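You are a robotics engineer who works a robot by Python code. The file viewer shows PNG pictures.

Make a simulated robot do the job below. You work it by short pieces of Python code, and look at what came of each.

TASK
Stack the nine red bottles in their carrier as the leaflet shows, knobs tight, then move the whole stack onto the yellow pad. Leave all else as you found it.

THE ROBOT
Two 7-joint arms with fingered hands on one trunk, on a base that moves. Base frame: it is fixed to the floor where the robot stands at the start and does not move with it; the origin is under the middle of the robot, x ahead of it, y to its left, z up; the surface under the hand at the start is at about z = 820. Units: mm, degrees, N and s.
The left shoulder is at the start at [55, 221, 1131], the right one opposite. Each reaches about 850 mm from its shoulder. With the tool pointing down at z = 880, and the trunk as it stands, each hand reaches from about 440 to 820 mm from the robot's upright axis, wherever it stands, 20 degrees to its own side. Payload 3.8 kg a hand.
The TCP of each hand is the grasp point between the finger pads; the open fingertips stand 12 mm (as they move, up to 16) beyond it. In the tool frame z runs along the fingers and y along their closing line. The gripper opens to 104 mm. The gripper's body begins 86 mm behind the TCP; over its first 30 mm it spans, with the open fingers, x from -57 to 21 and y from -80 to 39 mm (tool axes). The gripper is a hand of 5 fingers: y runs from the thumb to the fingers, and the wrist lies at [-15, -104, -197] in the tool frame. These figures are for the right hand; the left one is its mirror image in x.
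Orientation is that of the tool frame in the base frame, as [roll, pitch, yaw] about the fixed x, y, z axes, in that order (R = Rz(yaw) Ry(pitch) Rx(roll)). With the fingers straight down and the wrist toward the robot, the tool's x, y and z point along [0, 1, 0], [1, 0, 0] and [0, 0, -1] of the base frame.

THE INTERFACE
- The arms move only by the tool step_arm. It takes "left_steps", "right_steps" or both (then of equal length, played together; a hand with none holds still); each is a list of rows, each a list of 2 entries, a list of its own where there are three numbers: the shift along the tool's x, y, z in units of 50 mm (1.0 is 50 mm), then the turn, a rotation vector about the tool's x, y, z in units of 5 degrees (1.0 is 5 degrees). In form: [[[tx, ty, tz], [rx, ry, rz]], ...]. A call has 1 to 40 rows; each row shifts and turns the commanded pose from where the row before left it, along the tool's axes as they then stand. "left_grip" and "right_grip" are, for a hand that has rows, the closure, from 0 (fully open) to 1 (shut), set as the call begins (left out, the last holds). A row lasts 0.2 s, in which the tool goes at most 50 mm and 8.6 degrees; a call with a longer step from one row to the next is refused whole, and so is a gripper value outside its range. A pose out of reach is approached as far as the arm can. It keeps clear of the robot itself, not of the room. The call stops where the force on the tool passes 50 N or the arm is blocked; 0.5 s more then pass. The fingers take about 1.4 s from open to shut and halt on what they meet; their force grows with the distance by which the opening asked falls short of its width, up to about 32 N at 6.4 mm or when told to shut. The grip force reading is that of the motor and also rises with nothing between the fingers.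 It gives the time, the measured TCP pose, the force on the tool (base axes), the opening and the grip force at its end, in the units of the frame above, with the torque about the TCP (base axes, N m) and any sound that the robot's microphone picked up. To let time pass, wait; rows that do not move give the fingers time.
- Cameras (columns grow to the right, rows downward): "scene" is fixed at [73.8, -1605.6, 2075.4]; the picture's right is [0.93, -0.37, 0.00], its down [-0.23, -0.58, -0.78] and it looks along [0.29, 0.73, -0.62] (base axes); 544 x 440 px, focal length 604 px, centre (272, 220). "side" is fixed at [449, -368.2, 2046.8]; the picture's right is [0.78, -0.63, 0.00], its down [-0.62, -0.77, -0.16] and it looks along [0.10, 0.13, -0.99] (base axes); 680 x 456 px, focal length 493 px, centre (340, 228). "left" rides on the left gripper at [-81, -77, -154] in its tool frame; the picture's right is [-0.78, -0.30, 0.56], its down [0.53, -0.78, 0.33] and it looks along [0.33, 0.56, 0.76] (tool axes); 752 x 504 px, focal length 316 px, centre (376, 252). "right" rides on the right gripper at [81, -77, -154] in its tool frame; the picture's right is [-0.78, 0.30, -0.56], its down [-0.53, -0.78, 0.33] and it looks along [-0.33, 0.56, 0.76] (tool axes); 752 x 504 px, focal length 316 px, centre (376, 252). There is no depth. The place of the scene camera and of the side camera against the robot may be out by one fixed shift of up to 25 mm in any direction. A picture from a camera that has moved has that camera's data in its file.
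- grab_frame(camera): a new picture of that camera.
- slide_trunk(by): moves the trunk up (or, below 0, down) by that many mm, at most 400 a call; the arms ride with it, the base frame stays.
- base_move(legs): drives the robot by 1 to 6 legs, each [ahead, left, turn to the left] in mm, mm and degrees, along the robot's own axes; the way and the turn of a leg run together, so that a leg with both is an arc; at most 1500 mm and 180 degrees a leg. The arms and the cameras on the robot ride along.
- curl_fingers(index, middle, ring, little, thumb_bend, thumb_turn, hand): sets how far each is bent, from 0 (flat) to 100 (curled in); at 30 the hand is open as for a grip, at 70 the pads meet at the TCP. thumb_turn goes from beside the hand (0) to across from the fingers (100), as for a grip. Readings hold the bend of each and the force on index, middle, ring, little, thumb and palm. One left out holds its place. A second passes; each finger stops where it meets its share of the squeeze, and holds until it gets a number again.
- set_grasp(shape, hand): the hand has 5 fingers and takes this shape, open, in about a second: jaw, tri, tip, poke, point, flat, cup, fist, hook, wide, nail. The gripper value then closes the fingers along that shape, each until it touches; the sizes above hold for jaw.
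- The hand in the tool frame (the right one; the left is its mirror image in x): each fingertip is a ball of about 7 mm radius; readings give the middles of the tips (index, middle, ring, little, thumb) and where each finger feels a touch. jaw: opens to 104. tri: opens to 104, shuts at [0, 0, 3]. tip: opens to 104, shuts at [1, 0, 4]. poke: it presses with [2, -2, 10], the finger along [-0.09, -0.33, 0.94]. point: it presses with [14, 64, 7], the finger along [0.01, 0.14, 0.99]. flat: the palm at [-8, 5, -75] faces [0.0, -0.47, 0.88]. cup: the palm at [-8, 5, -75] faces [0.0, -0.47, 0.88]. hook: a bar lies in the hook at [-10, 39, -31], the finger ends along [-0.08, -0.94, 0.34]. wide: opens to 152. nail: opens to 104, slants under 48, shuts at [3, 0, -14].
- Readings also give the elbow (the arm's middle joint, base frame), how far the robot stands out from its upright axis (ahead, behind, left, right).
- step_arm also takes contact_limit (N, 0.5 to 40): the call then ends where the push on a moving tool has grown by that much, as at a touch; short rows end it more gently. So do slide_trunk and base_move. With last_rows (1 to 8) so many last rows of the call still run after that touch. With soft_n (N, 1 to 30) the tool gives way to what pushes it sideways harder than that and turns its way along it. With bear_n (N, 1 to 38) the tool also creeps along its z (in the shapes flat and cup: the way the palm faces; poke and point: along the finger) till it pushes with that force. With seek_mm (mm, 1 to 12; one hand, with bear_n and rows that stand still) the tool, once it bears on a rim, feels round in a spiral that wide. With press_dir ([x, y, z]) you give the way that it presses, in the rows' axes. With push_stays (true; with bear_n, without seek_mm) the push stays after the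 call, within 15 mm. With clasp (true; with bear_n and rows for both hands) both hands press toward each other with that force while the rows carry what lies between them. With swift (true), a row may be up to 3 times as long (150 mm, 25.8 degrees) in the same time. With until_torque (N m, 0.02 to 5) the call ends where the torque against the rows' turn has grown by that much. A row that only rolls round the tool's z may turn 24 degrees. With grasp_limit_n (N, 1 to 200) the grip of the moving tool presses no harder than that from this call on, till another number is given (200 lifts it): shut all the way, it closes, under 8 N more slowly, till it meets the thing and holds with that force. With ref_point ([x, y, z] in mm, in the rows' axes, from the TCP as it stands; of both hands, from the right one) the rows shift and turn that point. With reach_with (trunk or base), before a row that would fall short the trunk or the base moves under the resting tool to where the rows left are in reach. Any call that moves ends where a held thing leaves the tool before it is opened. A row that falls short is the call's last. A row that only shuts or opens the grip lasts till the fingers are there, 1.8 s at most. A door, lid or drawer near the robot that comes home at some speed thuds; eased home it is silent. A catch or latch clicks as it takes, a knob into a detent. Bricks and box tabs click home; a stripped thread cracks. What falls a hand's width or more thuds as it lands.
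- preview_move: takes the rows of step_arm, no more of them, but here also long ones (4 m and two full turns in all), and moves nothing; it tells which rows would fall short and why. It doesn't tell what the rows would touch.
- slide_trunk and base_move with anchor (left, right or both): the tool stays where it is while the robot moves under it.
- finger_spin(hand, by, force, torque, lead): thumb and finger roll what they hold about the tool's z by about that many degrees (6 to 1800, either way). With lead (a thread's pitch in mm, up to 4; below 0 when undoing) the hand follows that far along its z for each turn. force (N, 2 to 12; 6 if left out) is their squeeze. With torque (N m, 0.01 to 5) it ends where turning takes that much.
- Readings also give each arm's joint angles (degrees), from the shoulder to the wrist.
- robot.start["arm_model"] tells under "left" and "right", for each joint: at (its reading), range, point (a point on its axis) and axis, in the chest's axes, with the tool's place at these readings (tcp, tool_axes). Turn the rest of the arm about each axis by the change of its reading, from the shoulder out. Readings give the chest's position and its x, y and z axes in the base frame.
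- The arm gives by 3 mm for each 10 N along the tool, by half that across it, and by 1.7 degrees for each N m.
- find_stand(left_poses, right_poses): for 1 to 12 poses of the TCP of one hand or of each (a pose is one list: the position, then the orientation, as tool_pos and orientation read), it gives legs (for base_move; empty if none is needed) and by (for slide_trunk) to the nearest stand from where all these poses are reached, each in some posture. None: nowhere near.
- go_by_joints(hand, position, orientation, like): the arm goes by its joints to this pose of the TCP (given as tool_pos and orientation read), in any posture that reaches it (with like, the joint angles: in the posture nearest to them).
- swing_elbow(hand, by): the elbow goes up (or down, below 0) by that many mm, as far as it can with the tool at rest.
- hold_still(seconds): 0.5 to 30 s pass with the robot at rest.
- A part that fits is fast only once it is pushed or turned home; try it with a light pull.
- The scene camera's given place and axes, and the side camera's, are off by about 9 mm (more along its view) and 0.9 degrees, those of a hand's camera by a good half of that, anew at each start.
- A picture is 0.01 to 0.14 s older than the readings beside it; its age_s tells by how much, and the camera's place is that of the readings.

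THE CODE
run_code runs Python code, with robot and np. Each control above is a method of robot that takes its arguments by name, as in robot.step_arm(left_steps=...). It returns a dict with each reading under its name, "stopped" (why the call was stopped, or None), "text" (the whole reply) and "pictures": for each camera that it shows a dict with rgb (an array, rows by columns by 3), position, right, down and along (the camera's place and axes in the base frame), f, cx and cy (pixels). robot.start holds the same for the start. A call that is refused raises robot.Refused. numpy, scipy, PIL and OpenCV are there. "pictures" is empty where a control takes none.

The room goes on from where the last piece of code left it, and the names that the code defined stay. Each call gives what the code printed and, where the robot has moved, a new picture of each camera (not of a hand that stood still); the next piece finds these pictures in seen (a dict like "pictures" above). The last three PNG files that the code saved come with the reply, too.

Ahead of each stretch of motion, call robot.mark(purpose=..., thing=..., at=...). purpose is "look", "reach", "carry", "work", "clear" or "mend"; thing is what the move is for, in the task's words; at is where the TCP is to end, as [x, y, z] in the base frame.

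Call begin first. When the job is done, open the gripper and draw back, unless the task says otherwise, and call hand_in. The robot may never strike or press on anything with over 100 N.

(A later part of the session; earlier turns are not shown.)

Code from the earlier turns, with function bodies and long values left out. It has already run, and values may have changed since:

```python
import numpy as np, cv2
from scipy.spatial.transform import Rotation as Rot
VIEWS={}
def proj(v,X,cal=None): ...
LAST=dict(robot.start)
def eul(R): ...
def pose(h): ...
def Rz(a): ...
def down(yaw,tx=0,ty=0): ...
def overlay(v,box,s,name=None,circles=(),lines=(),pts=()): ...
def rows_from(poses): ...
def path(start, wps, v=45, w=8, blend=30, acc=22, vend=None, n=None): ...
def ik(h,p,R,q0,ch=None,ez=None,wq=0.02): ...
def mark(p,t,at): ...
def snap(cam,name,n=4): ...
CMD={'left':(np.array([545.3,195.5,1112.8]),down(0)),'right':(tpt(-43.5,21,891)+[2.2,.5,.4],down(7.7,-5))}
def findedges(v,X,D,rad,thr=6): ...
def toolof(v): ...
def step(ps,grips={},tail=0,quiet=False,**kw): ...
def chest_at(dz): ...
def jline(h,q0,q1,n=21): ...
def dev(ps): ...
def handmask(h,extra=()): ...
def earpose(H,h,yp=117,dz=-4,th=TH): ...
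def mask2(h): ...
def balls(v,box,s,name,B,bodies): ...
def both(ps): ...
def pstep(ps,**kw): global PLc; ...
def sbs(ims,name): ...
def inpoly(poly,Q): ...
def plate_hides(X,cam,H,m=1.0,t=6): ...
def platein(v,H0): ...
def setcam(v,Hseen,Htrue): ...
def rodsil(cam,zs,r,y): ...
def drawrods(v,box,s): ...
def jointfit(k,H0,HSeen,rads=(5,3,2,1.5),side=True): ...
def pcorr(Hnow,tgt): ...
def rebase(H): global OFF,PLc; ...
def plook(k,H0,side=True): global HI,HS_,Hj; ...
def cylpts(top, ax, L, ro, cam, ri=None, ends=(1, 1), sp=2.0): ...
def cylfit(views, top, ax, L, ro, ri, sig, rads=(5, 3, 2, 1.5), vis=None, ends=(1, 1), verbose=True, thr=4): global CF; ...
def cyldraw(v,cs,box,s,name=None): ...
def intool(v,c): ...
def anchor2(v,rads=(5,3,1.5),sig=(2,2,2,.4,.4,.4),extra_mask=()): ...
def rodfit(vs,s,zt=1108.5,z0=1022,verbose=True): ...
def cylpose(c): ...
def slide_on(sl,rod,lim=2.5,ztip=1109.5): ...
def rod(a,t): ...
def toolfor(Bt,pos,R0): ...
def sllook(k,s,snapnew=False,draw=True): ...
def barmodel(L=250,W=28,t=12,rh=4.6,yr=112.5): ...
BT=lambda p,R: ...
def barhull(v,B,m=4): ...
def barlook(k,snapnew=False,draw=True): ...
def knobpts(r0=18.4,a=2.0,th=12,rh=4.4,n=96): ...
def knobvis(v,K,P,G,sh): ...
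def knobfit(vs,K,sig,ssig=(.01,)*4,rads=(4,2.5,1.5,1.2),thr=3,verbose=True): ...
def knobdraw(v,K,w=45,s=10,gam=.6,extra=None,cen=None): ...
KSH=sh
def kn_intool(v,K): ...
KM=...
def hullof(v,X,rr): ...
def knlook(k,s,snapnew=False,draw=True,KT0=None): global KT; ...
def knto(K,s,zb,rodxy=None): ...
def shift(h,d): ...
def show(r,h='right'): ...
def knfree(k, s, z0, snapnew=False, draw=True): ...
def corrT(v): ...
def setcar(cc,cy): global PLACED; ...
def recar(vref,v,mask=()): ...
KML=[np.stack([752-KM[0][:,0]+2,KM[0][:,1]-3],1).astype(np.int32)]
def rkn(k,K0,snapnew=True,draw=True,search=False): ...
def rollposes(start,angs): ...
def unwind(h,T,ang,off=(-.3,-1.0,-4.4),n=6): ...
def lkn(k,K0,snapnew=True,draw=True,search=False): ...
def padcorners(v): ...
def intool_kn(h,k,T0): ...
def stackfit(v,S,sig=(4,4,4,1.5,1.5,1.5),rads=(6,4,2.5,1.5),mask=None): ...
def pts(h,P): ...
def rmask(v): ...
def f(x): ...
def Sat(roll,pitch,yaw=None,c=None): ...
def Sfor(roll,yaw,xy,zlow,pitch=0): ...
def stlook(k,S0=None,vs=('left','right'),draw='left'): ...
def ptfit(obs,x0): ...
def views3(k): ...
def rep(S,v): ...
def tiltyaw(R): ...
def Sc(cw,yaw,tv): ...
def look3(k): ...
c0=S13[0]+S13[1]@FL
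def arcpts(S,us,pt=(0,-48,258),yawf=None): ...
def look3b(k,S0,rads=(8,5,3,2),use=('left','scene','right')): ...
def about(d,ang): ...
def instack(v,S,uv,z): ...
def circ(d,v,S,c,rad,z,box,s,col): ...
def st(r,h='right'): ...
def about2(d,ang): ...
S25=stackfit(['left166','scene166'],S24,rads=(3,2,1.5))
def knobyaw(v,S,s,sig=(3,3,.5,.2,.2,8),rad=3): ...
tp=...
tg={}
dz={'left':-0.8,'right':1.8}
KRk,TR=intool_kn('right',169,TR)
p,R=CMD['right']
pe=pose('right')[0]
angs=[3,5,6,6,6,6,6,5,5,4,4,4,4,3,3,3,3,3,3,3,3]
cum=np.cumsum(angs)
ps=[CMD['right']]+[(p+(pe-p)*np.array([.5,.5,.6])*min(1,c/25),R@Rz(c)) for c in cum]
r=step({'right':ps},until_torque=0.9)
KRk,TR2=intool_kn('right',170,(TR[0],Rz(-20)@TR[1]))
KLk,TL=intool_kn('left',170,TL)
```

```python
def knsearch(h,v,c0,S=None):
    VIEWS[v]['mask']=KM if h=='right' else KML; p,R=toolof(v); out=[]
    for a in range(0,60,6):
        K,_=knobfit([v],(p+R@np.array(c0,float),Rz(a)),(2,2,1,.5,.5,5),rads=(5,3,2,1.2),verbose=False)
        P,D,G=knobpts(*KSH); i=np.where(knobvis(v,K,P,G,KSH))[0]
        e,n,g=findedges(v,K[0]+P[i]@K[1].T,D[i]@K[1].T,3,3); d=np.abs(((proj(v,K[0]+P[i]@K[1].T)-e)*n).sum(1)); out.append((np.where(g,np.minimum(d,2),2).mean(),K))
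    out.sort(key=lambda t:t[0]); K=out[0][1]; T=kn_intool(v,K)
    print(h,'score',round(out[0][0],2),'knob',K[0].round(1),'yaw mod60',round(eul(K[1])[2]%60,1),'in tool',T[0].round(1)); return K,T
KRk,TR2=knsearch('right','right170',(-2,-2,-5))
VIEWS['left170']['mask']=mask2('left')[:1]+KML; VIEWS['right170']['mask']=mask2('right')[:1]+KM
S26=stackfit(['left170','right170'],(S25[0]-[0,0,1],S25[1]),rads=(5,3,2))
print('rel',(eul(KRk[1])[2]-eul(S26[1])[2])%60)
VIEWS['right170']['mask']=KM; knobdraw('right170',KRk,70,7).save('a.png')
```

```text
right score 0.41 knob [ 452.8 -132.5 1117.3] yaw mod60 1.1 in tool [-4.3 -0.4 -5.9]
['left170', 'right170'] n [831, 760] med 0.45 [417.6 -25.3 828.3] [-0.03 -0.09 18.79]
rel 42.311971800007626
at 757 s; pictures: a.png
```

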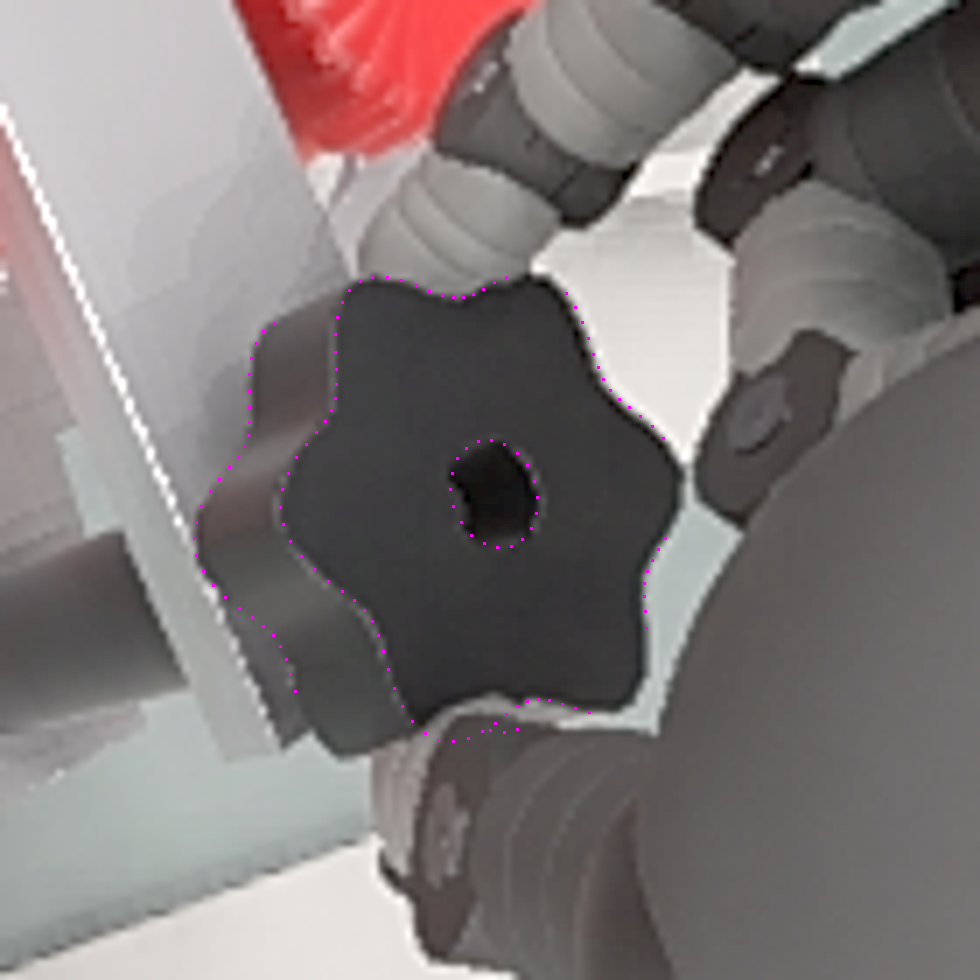

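```python
p,R=CMD['right']; kc=p+R@TR2[0]
ps=[CMD['right']]
for c in np.cumsum([2,3,3,3,3,2]):
    Ru=R@Rz(c); o=TR2[0]+np.array([-1.5,0,0])*c/16; ps.append((kc-Ru@o,Ru))
r=step({'right':ps},until_torque=0.32)
snap('right','right171',4); snap('left','left171',4)
KRk,TR3=knsearch('right','right171',TR2[0]+[-1,0,0])
VIEWS['left171']['mask']=mask2('left')[:1]+KML; VIEWS['right171']['mask']=mask2('right')[:1]+KM
S27=stackfit(['left171','right171'],S26,rads=(4,3,2))
print('rel',(eul(KRk[1])[2]-eul(S27[1])[2])%60)
VIEWS['right171']['mask']=KM; knobdraw('right171',KRk,70,7).save('a.png')
```

```text
t 759.6 stopped: None
right [448.5, -128.7, 1108.8] [179.5, -1.0, 133.4] F [0.0, 4.3, 0.4] T [0.17, 0.03, 0.96] gap 25.5 ff [45.1, 0.0, 0.1, 0.0, 42.1, 0.1] err [-0.8  0.3 -3.1] rows 6 q [101  50 -90 120  81 -59  31]
right score 0.45 knob [ 453.3 -131.7 1117.1] yaw mod60 58.6 in tool [-6.4 -0.6 -6.7]
['left171', 'right171'] n [842, 759] med 0.43 [416.7 -25.  829.5] [ 0.02  0.04 18.75]
rel 39.864021284827686
at 760 s; pictures: scene, right, side, a.png
```

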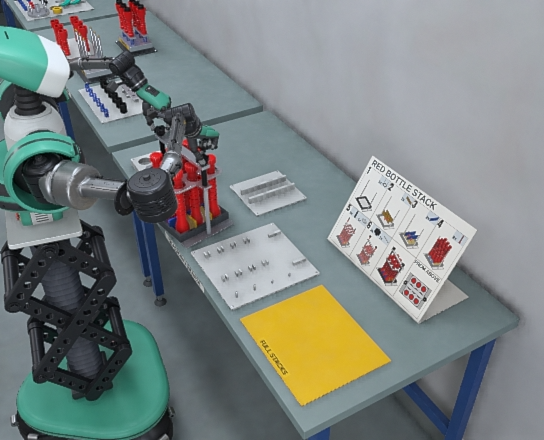

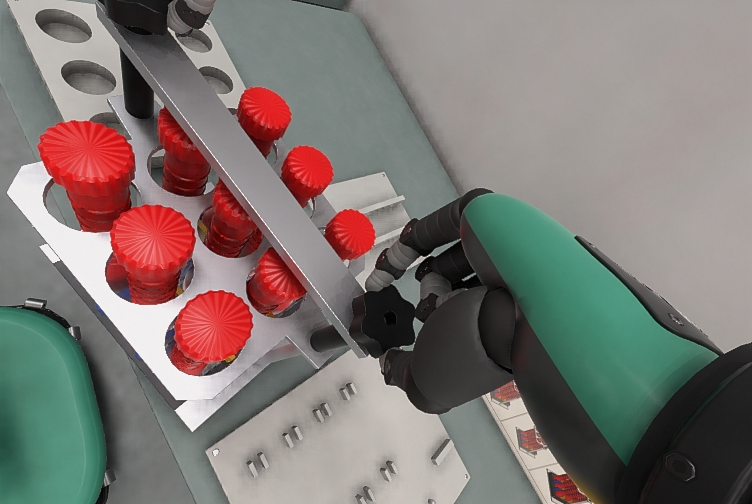

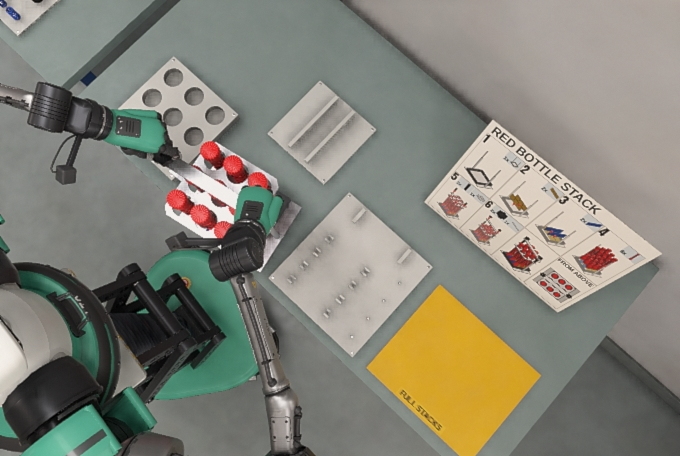

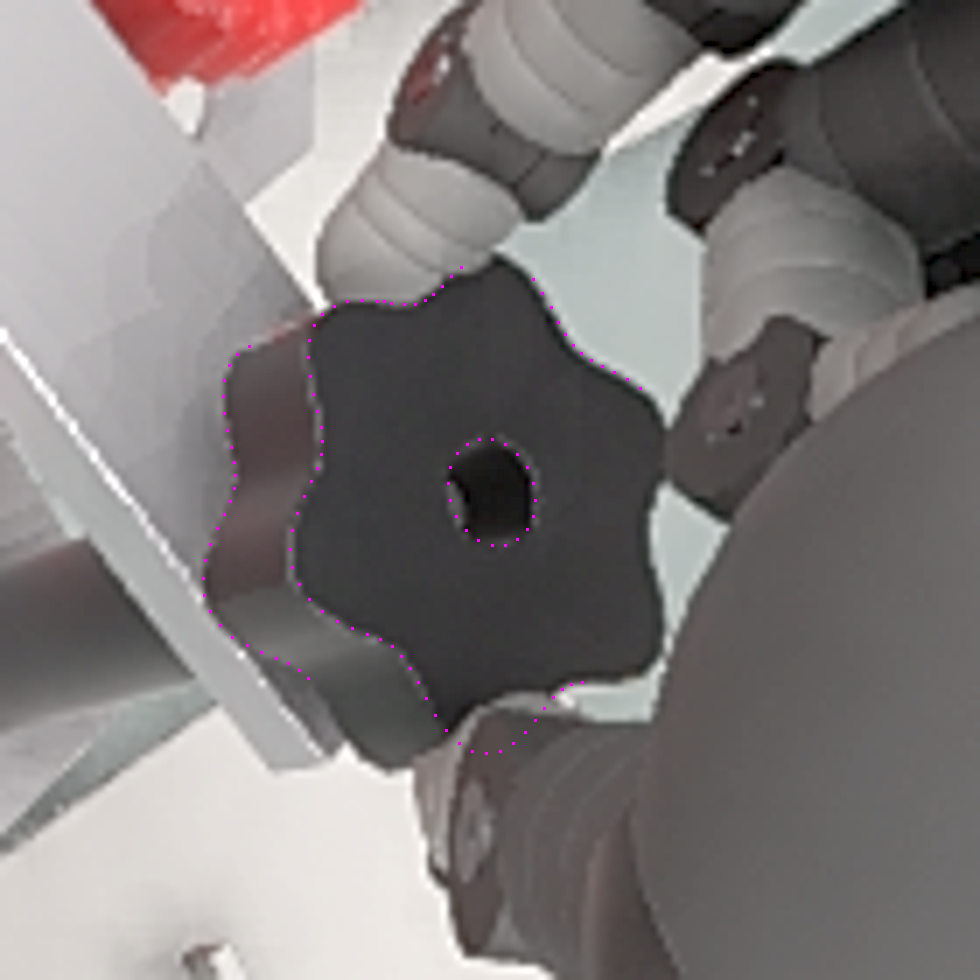

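```python
ps=unwind('right',TR3,-48,off=(0,0,-5.5),n=8)
r=step({'right':ps},tail=1)
snap('right','right172',4); snap('left','left172',4)
KRk,TR4=knsearch('right','right172',(0,0,-5.5))
VIEWS['left172']['mask']=mask2('left')[:1]+KML; VIEWS['right172']['mask']=mask2('right')[:1]+KM
S28=stackfit(['left172','right172'],S27,rads=(4,3,2))
KLk,TL=knsearch('left','left172',(0,0.4,-4))
print('rel R',(eul(KRk[1])[2]-eul(S28[1])[2])%60,'rel L',(eul(KLk[1])[2]-eul(S28[1])[2])%60, r['left_ft_force'],r['left_torque'])
sbs([knobdraw('left172',KLk,70,5),knobdraw('right172',KRk,70,5)],'a.png');
```

```text
t 761.8 stopped: None
right [454.9, -134.7, 1110.2] [179.4, 0.0, -179.5] F [4.3, 2.7, 0.2] T [-0.08, -0.04, 0.36] gap 27.0 ff [28.0, 0.0, 0.0, 0.0, 25.4, 0.0] err [ 1.7 -0.6 -2.9] rows 8 q [ 94  45 -83 100 115 -67 -38]
right score 0.51 knob [ 451.5 -134.7 1116.7] yaw mod60 59.3 in tool [ 2.4  0.1 -5.4]
['left172', 'right172'] n [810, 689] med 0.63 [418.1 -25.8 826.2] [ 0.02 -0.18 18.44]
left score 0.61 knob [ 381.    81.4 1116.5] yaw mod60 52.4 in tool [ 0.4  0.7 -3.8]
rel R 40.82905652050944 rel L 33.968273378804 [-2.3, -3.1, 0.8] [-0.05, 0.01, -0.01]
at 762 s; pictures: scene, right, side, a.png
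```

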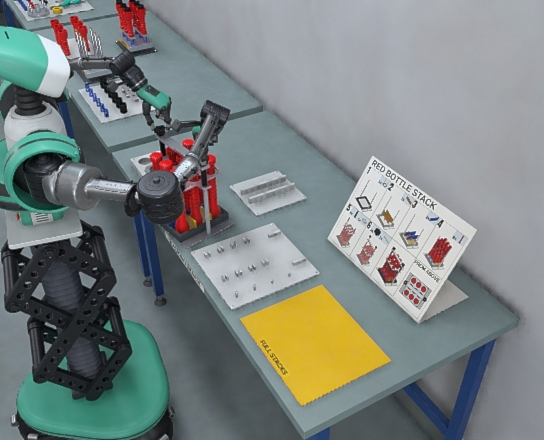

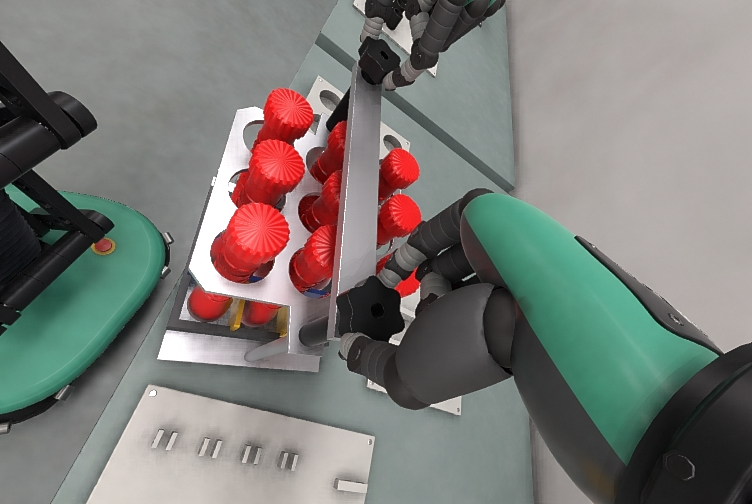

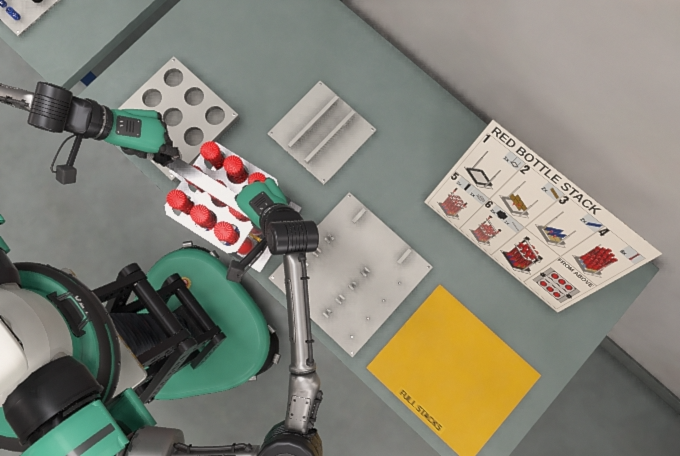

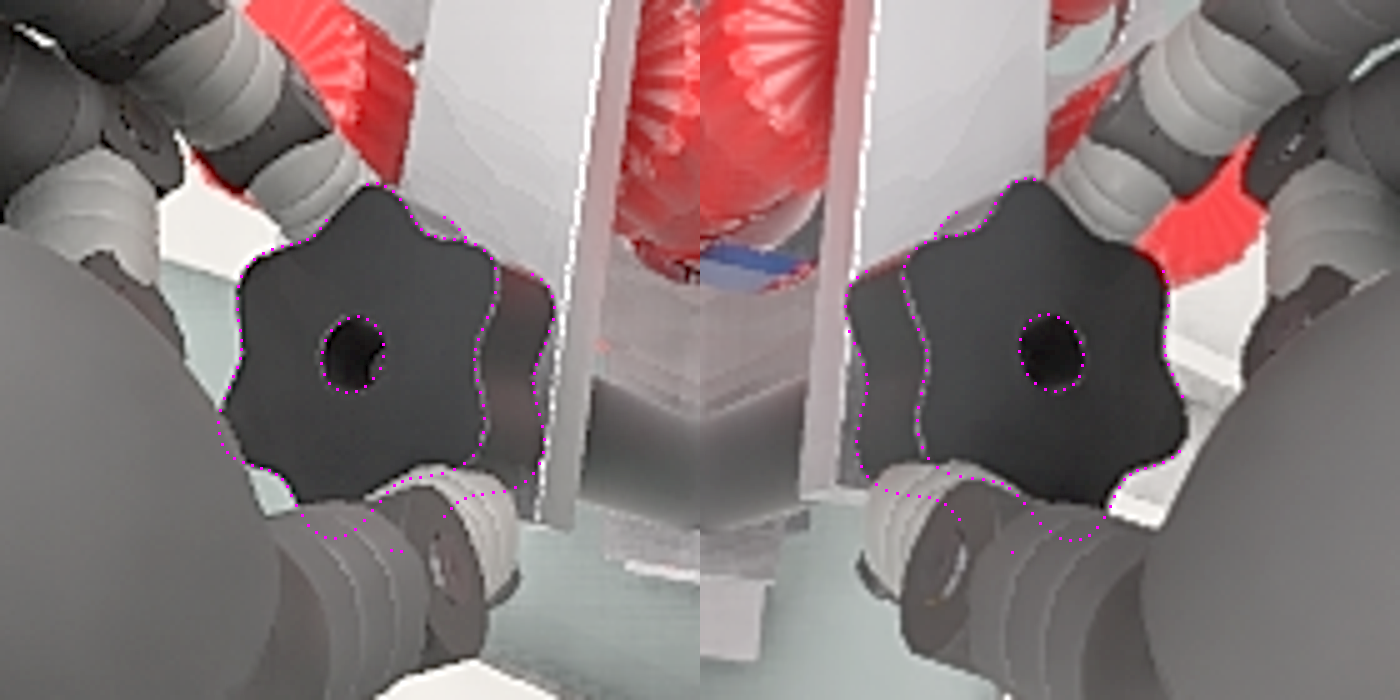

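```python
mark('mend','left knob: tighten it again',pose('left')[0])
p,R=CMD['left']; o0=np.array([0.4,0.7,-4]); kc=p+R@o0
ps=[CMD['left']]
for c in np.cumsum([3,5,6,6,5,4,4,3,3,3,3,3,3,3,3]):
    Ru=R@Rz(c); o=o0+np.array([-5.5,-.5,0])*min(c,50)/50; ps.append((kc-Ru@o,Ru))
r=step({'left':ps},until_torque=1.12)
print(r['right_ft_force'],r['right_torque'],r['left_fingertips'])
snap('right','right173',4); snap('left','left173',4)
KLk,TL2=knsearch('left','left173',(-4,0,-4))
VIEWS['left173']['mask']=mask2('left')[:1]+KML; VIEWS['right173']['mask']=mask2('right')[:1]+KM
S29=stackfit(['left173','right173'],S27,rads=(4,3,2))
KRk,TR4=knsearch('right','right173',(2,0,-5.5))
print('rel R',(eul(KRk[1])[2]-eul(S29[1])[2])%60,'rel L',(eul(KLk[1])[2]-eul(S29[1])[2])%60)
sbs([knobdraw('left173',KLk,70,5),knobdraw('right173',KRk,70,5)],'a.png');
```

```text
t 765.2 stopped: None
left [384.1, 82.3, 1113.4] [-180.0, -0.2, -6.1] F [-0.1, 3.3, 0.6] T [-0.01, -0.01, 0.14] gap 26.5 ff [26.4, 0.0, 0.0, 0.1, 30.1, 0.0] err [-1.3  1.3  0.8] rows 15 q [ 60  62 -42 116 111 -87 -45]
[0.3, -2.2, 0.4] [-0.06, 0.0, -0.03] [[0.5, 22.4, 4.0], [8.6, -1.5, -58.6], [26.2, -4.3, -66.4], [36.5, -4.9, -70.9], [0.7, -21.9, 2.9]]
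left score 1.28 knob [ 382.7   83.  1118.3] yaw mod60 10.3 in tool [-2.9 -0.4 -5.4]
['left173', 'right173'] n [642, 797] med 0.28 [420.1 -26.8 828.8] [-0.02 -0.11 16.98]
right score 0.51 knob [ 453.  -134.4 1115.8] yaw mod60 57.2 in tool [ 1.3  0.1 -5.3]
rel R 40.27213871088017 rel L 53.352360686710824
at 765 s; pictures: scene, left, side, a.png
```

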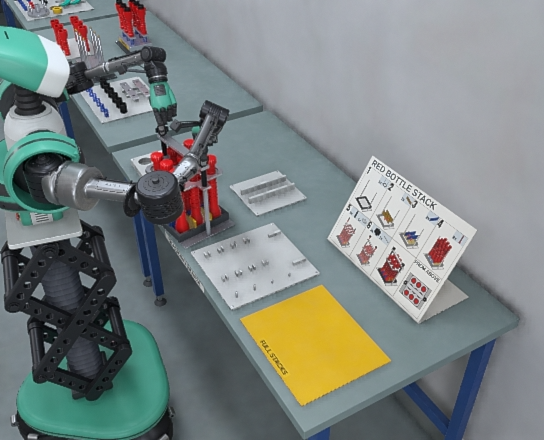

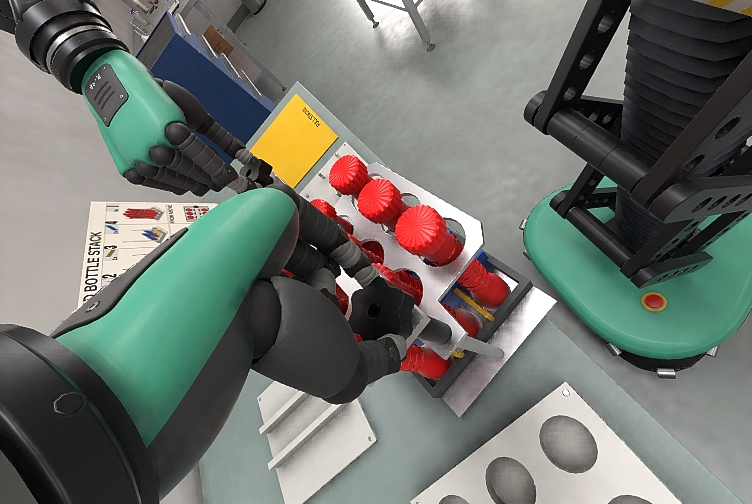

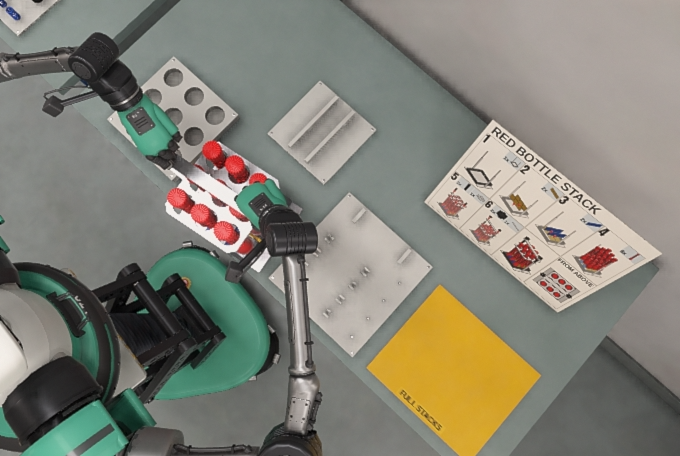

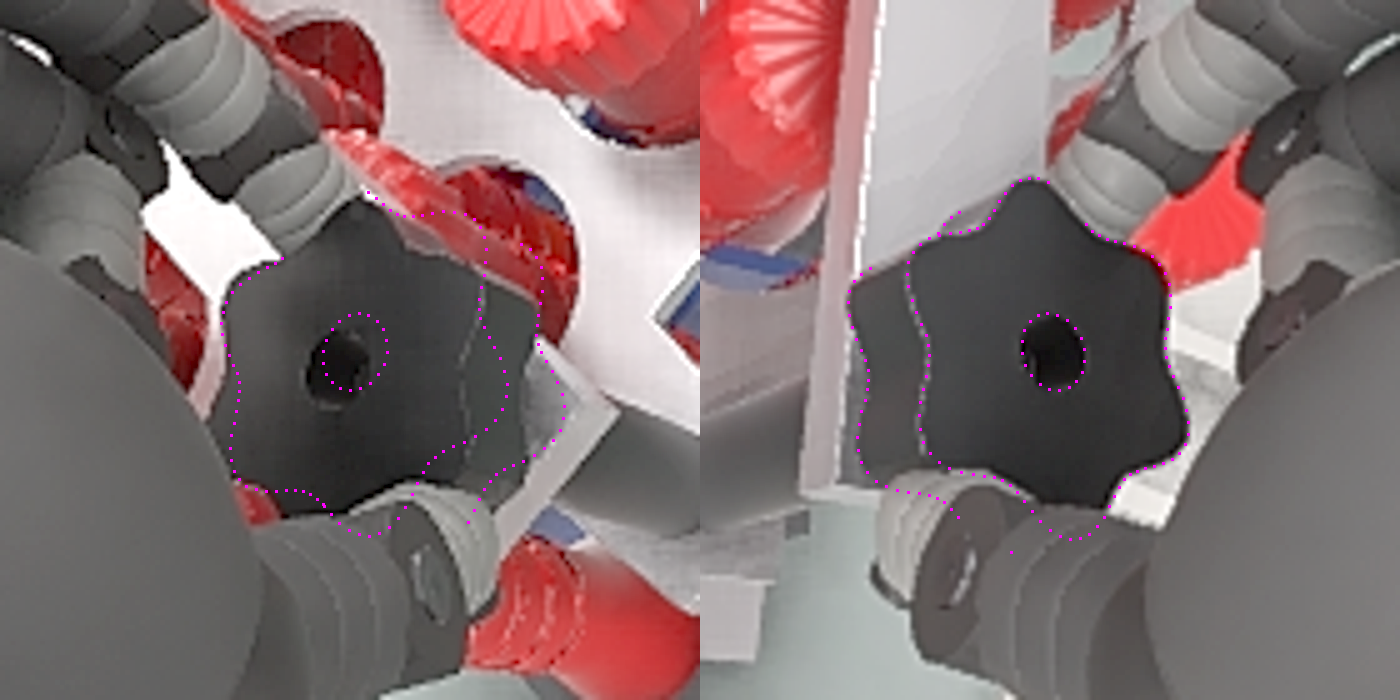

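```python
KLk,TL2=knsearch('left','left173',(1,0,-4)); print('rel L',(eul(KLk[1])[2]-eul(S29[1])[2])%60)
p,R=CMD['left']; pm,Rm=pose('left'); o0=TL2[0].copy(); kc=p+R@o0
angs=[3,5,5,5,5,5,4,4,4,4,4,4,4,3,3,3]
ps=[CMD['left']]
for c in np.cumsum(angs):
    Ru=R@Rz(c); o=o0+np.array([-4,-.3,0])*np.clip(c-12,0,45)/45; ps.append((kc-Ru@o,Ru))
q=np.array(LAST['left_joint angles'])
for pp in ps[::4]:
    q,e=ik('left',pp[0],pp[1],q); print(q.round(0),round(e,1))
pv=robot.preview_move(left_steps=rows_from(ps)); print(pv['text'][:300])
```

```text
left score 0.6 knob [ 386.4   82.5 1116.8] yaw mod60 55.0 in tool [ 0.8 -0.3 -3.9]
rel L 38.07121342868004
[ 60.  61. -42. 115. 110. -87. -45.] 0.0
[ 63.  54. -44. 108. 114. -98. -59.] 0.0
[  66.   47.  -47.  102.  115. -108.  -72.] 0.0
[  71.   44.  -53.   98.  117. -115.  -84.] 0.0
[  82.   44.  -68.   96.  122. -115.  -97.] 0.0
every row is in reach
left fingertips at the last pose, as now bent (base frame): [[365.0, 69.0, 1109.0], [390.0, 69.0, 1172.0], [398.0, 54.0, 1179.0], [402.0, 44.0, 1184.0], [407.0, 83.0, 1110.0]]
at 765 s; pictures: scene, side
```

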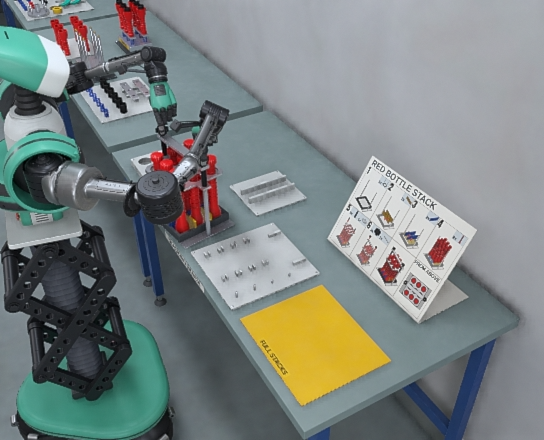

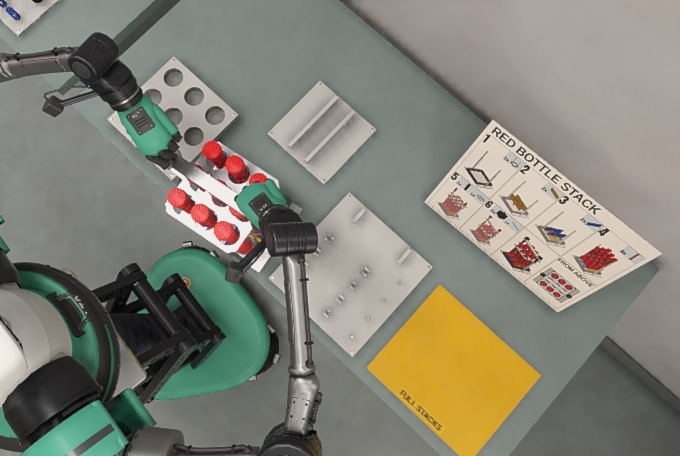

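```python
r=step({'left':ps},until_torque=1.0)
print(r['right_ft_force'],r['right_torque'],r['left_fingertips'])
snap('right','right174',4); snap('left','left174',4)
tp=np.array(r['left_fingertips']); c0=(tp[0]+tp[4])/2; c0[2]=-4
KLk,TL3=knsearch('left','left174',c0)
VIEWS['left174']['mask']=mask2('left')[:1]+KML; VIEWS['right174']['mask']=mask2('right')[:1]+KM
S30=stackfit(['left174','right174'],S29,rads=(4,3,2))
KRk,TR4=knsearch('right','right174',(1.5,0,-5.5))
print('rel R',(eul(KRk[1])[2]-eul(S30[1])[2])%60,'rel L',(eul(KLk[1])[2]-eul(S30[1])[2])%60)
sbs([knobdraw('left174',KLk,70,5),knobdraw('right174',KRk,70,5)],'a.png');
```

```text
t 768.8 stopped: None
Traceback (most recent call last):
  File "code289", line 1, in <module>
    r=step({'left':ps},until_torque=1.0)
  File "code32", line 14, in step
    P=ps[h]; e=pose(h)[0]-P[-1][0]
               ~~~~^^^
  File "code9", line 10, in pose
    def pose(h): return np.array(LAST[h+'_tool_pos'],float),Rm(LAST[h+'_orientation'])
                                                            ~~^^^^^^^^^^^^^^^^^^^^^^^^
TypeError: 'numpy.ndarray' object is not callable
at 769 s; pictures: scene, left, side
```

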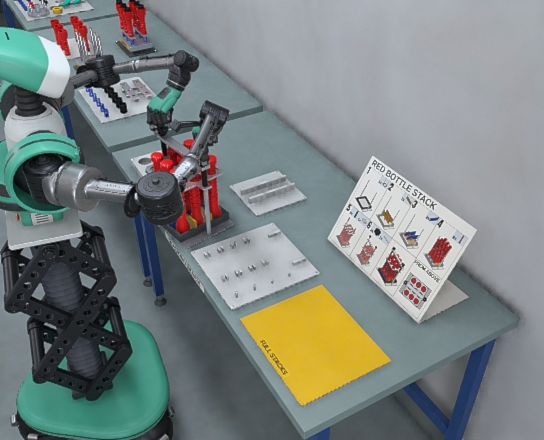

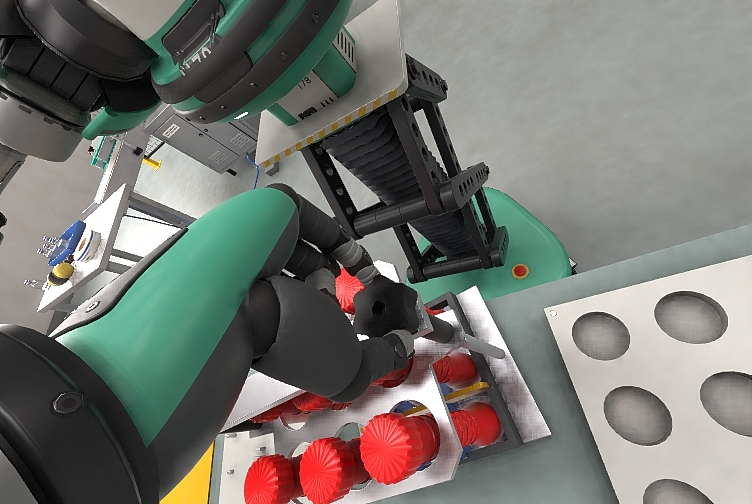

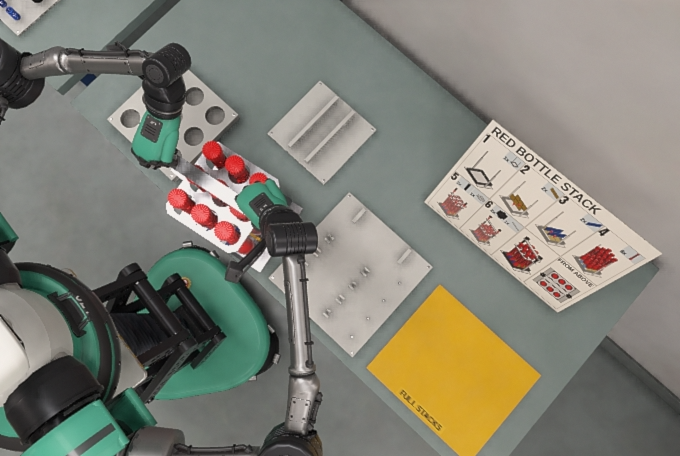

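```python
def Rm(o): return Rot.from_euler('xyz',o,degrees=True).as_matrix()
CMD['left']=ps[-1]; r=LAST
print(r['left_tool_pos'],r['left_orientation'],r['left_ft_force'],r['left_torque'],r['left_finger forces'],r['left_finger_gap'],r['left_joint angles'],ps[-1][0])
print(r['right_ft_force'],r['right_torque'],r['left_fingertips'])
snap('right','right174',4); snap('left','left174',4)
tp=np.array(r['left_fingertips']); c0=(tp[0]+tp[4])/2; c0[2]=-4
KLk,TL3=knsearch('left','left174',c0)
VIEWS['left174']['mask']=mask2('left')[:1]+KML; VIEWS['right174']['mask']=mask2('right')[:1]+KM
S30=stackfit(['left174','right174'],S29,rads=(4,3,2))
KRk,TR4=knsearch('right','right174',(1.5,0,-5.5))
print('rel R',(eul(KRk[1])[2]-eul(S30[1])[2])%60,'rel L',(eul(KLk[1])[2]-eul(S30[1])[2])%60)
sbs([knobdraw('left174',KLk,70,5),knobdraw('right174',KRk,70,5)],'a.png');
c=proj('right174',np.array([KLk[0]-[0,0,25]]))[0]; overlay('right174',(int(c[0])-50,max(0,int(c[1])-50),int(c[0])+50,max(0,int(c[1])-50)+100),8).save('b.png')
```

```text
[385.9, 80.0, 1112.3] [-180.0, 0.3, -70.2] [1.1, 3.4, 1.3] [-0.01, -0.05, 0.45] [27.7, 0.0, 0.0, 0.1, 31.0, 0.0] 26.9 [82.7, 44.4, -67.8, 96.2, 122.8, -114.9, -96.6] [ 386.69   78.   1112.58]
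[1.4, -3.1, -0.2] [-0.08, -0.01, -0.29] [[-1.3, 23.0, 4.6], [8.6, -1.5, -58.6], [26.2, -4.3, -66.4], [36.5, -4.9, -70.9], [-3.9, -22.3, 3.0]]
left score 0.69 knob [ 387.4   81.9 1117.8] yaw mod60 0.3 in tool [-2.5 -0.7 -4.5]
['left174', 'right174'] n [340, 832] med 0.44 [419.1 -28.2 829.4] [-0.03  0.01 17.67]
right score 0.4 knob [ 453.9 -134.9 1116.3] yaw mod60 58.7 in tool [ 0.4 -0.1 -5.2]
rel R 41.014378172782756 rel L 42.621154368739866
at 769 s; pictures: a.png, b.png
```

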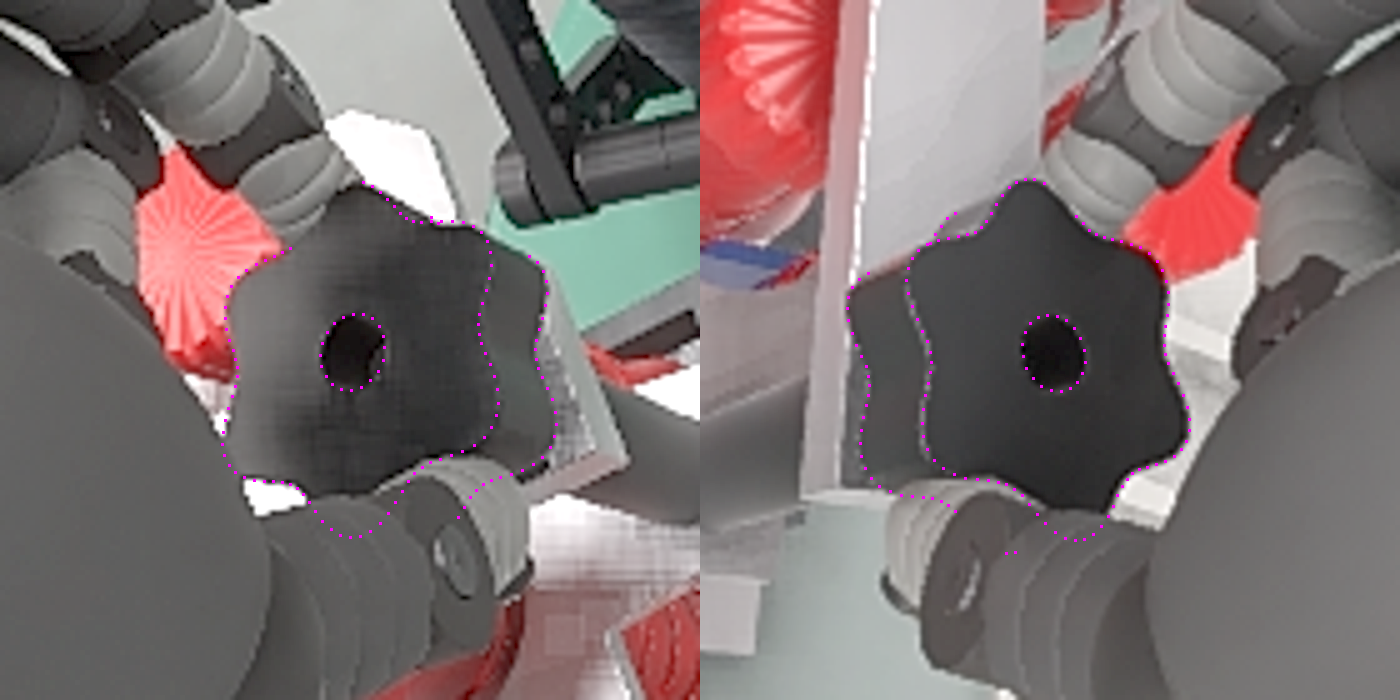

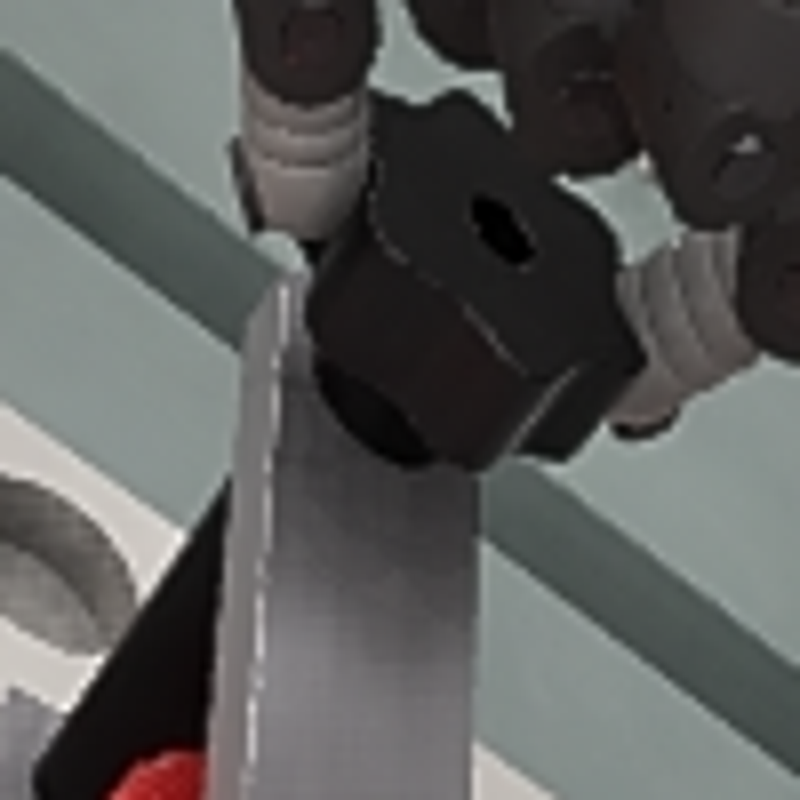

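```python
pm_,Rm_=pose('left'); kc=pm_+Rm_@TL3[0]; print(kc)
ctr=np.array([kc[0],kc[1],CMD['left'][0][2]])
y0=np.degrees(np.arctan2(CMD['left'][1][1,1],CMD['left'][1][0,1])); print(y0)
ps=[CMD['left']]+[(CMD['left'][0]+(ctr-CMD['left'][0])*u,down(y0+a)) for u,a in((.35,3),(.7,7),(1,11))]
rest=-29.7-(y0+11); w_=np.array([.3,.7,1,1,1,1,1,.7,.35]); 
ps+= [(ctr,down(y0+11+c)) for c in np.cumsum(w_)/w_.sum()*rest]; print(rest/w_.sum())
r=step({'left':ps},{'left':0.5},tail=1)
snap('left','left175',4); KLk,TL=knsearch('left','left175',(0,0,-4.5)); print(r['right_ft_force'],r['right_torque'])
knobdraw('left175',KLk,70,6).save('a.png')
```

```text
[ 385.66   82.59 1116.84]
-160.89999999999998
17.049645390070918
t 771.7 stopped: None
left [384.6, 80.5, 1113.5] [179.5, 0.1, 60.0] F [0.5, 0.5, 0.2] T [0.0, -0.02, -0.02] gap 52.5 ff [0.0, 0.1, 0.0, 0.0, 0.1, 0.1] err [-1.1 -2.1  0.9] rows 12 q [ 85  78 -70 140  78 -67  34]
left score 0.39 knob [ 384.7   80.1 1117.5] yaw mod60 0.1 in tool [-1.7 -1.3 -3.6]
[1.7, -2.1, 0.8] [-0.03, 0.0, -0.39]
at 772 s; pictures: scene, left, side, a.png
```

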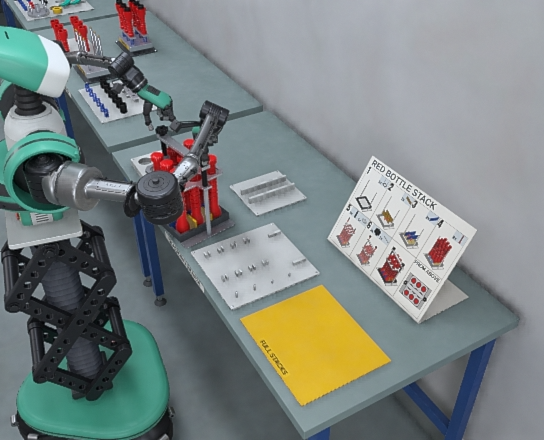

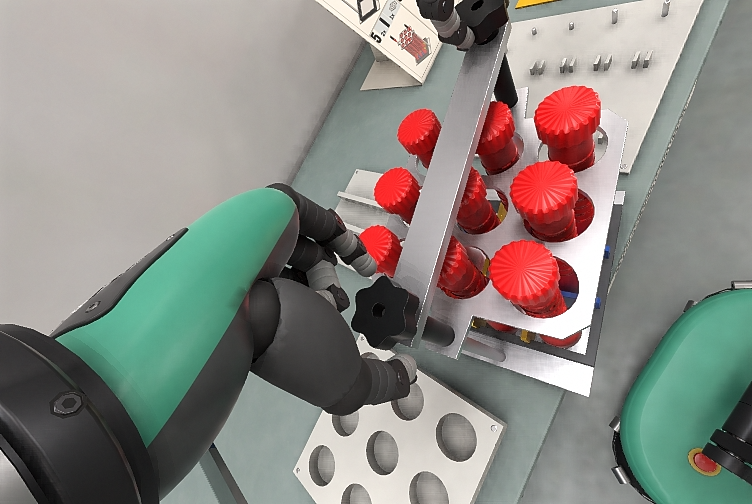

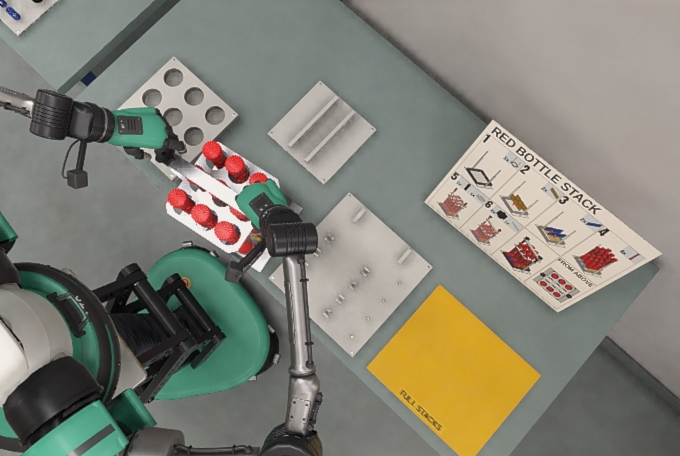

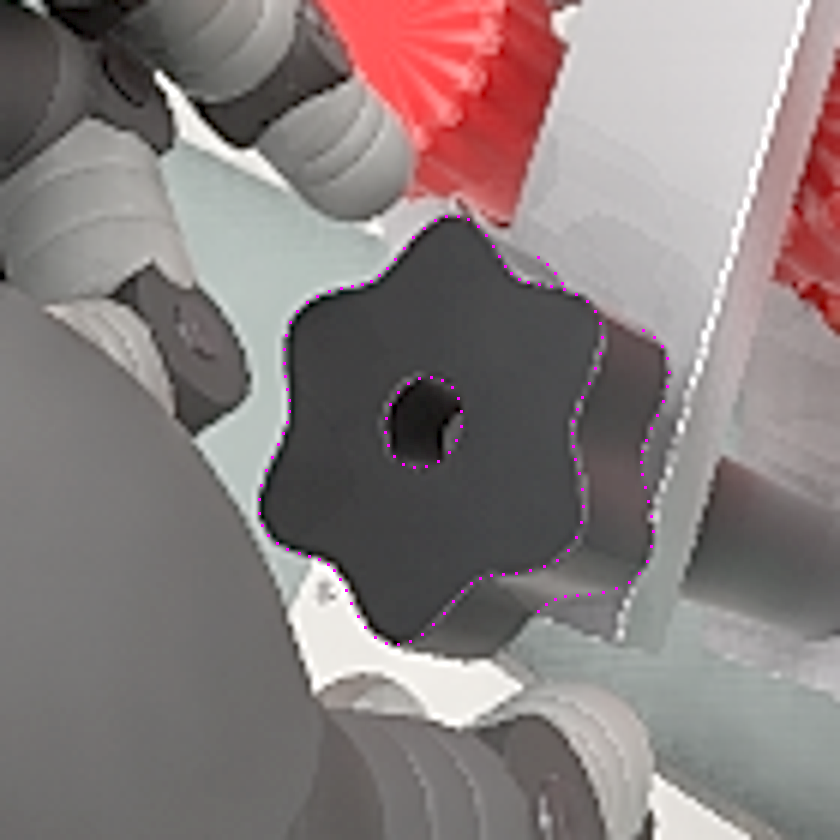

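```python
p,R=CMD['left']; d_=R@np.array([-1.4,-0.8,0.6])
ps=[CMD['left']]+[(p+d_*u,R) for u in(.5,1,1,1,1)]
r=step({'left':ps},{'left':1},grasp_limit_n=30)
KLk,TL=intool_kn('left',176,TL)
p,R=CMD['left']; o0=TL[0].copy(); kc=p+R@o0
ps=[CMD['left']]
for c in np.cumsum([3,5,6,6,6,6,5,5,5,4,4,4,4,4,4,4,4,4,4,4,4,4,4]):
    Ru=R@Rz(c); o=o0+np.array([-4.5,-.3,0])*min(c,70)/70; ps.append((kc-Ru@o,Ru))
r=step({'left':ps},until_torque=1.15)
print(r['right_ft_force'],r['right_torque'],r['left_fingertips'])
def bothknobs(k,S0):
    snap('right',f'right{k}',4); snap('left',f'left{k}',4); out={}
    for h in('left','right'):
        tp=np.array(LAST[h+'_fingertips']); c0=(tp[0]+tp[4])/2; c0[2]=-5; out[h]=knsearch(h,f'{h}{k}',c0)
    sbs([knobdraw(f'left{k}',out['left'][0],70,5),knobdraw(f'right{k}',out['right'][0],70,5)],'a.png')
    VIEWS[f'left{k}']['mask']=mask2('left')[:1]+KML; VIEWS[f'right{k}']['mask']=mask2('right')[:1]+KM
    S=stackfit([f'left{k}',f'right{k}'],S0,rads=(4,3,2))
    print({h:round((eul(out[h][0][1])[2]-eul(S[1])[2])%60,1) for h in out}); return S,out
S31,KO=bothknobs(177,S30)
```

```text
t 773.9 stopped: None
left [384.5, 81.3, 1113.1] [179.6, 0.0, 59.9] F [1.8, 2.0, 1.9] T [-0.02, -0.01, 0.02] gap 26.5 ff [29.0, 0.0, 0.1, 0.0, 29.0, 0.1] err [ 0.2 -0.5  1.1] rows 5 q [ 85  79 -70 140  78 -67  34]
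left knob [ 385.1   80.  1116.4] [0.3 1.3 0.7] in tool [-1.41  0.05 -4.12] [-179.5   -1.7   59.4]
t 780.8 stopped: stopped in row 22 (left hand): the torque grew by the amount asked; the commanded pose is now the measured one
left [391.0, 76.9, 1113.3] [179.7, -0.6, -28.9] F [1.9, 1.6, 0.0] T [-0.05, -0.08, 0.81] gap 25.6 ff [40.6, 0.0, 0.1, 0.1, 41.6, 0.0] err [3.2 0.6 1.3] rows 23 q [ 80  58 -66 106 122 -91 -68]
[0.6, -2.1, 0.4] [-0.02, -0.02, -0.36] [[-0.1, 20.8, 3.4], [8.9, -2.0, -59.2], [24.5, -4.9, -64.7], [36.9, -6.3, -71.1], [-18.9, -20.5, 1.3]]
left score 0.85 knob [ 385.4   82.  1117.8] yaw mod60 13.9 in tool [-9.3 -1.2 -4.4]
right score 0.44 knob [ 453.2 -136.4 1116.7] yaw mod60 58.7 in tool [ 0.6 -0.2 -5.2]
['left177', 'right177'] n [494, 831] med 0.44 [418.3 -28.6 827.4] [-0.06  0.27 17.58]
{'left': np.float64(56.3), 'right': np.float64(41.2)}
at 781 s; pictures: scene, left, side, a.png
```

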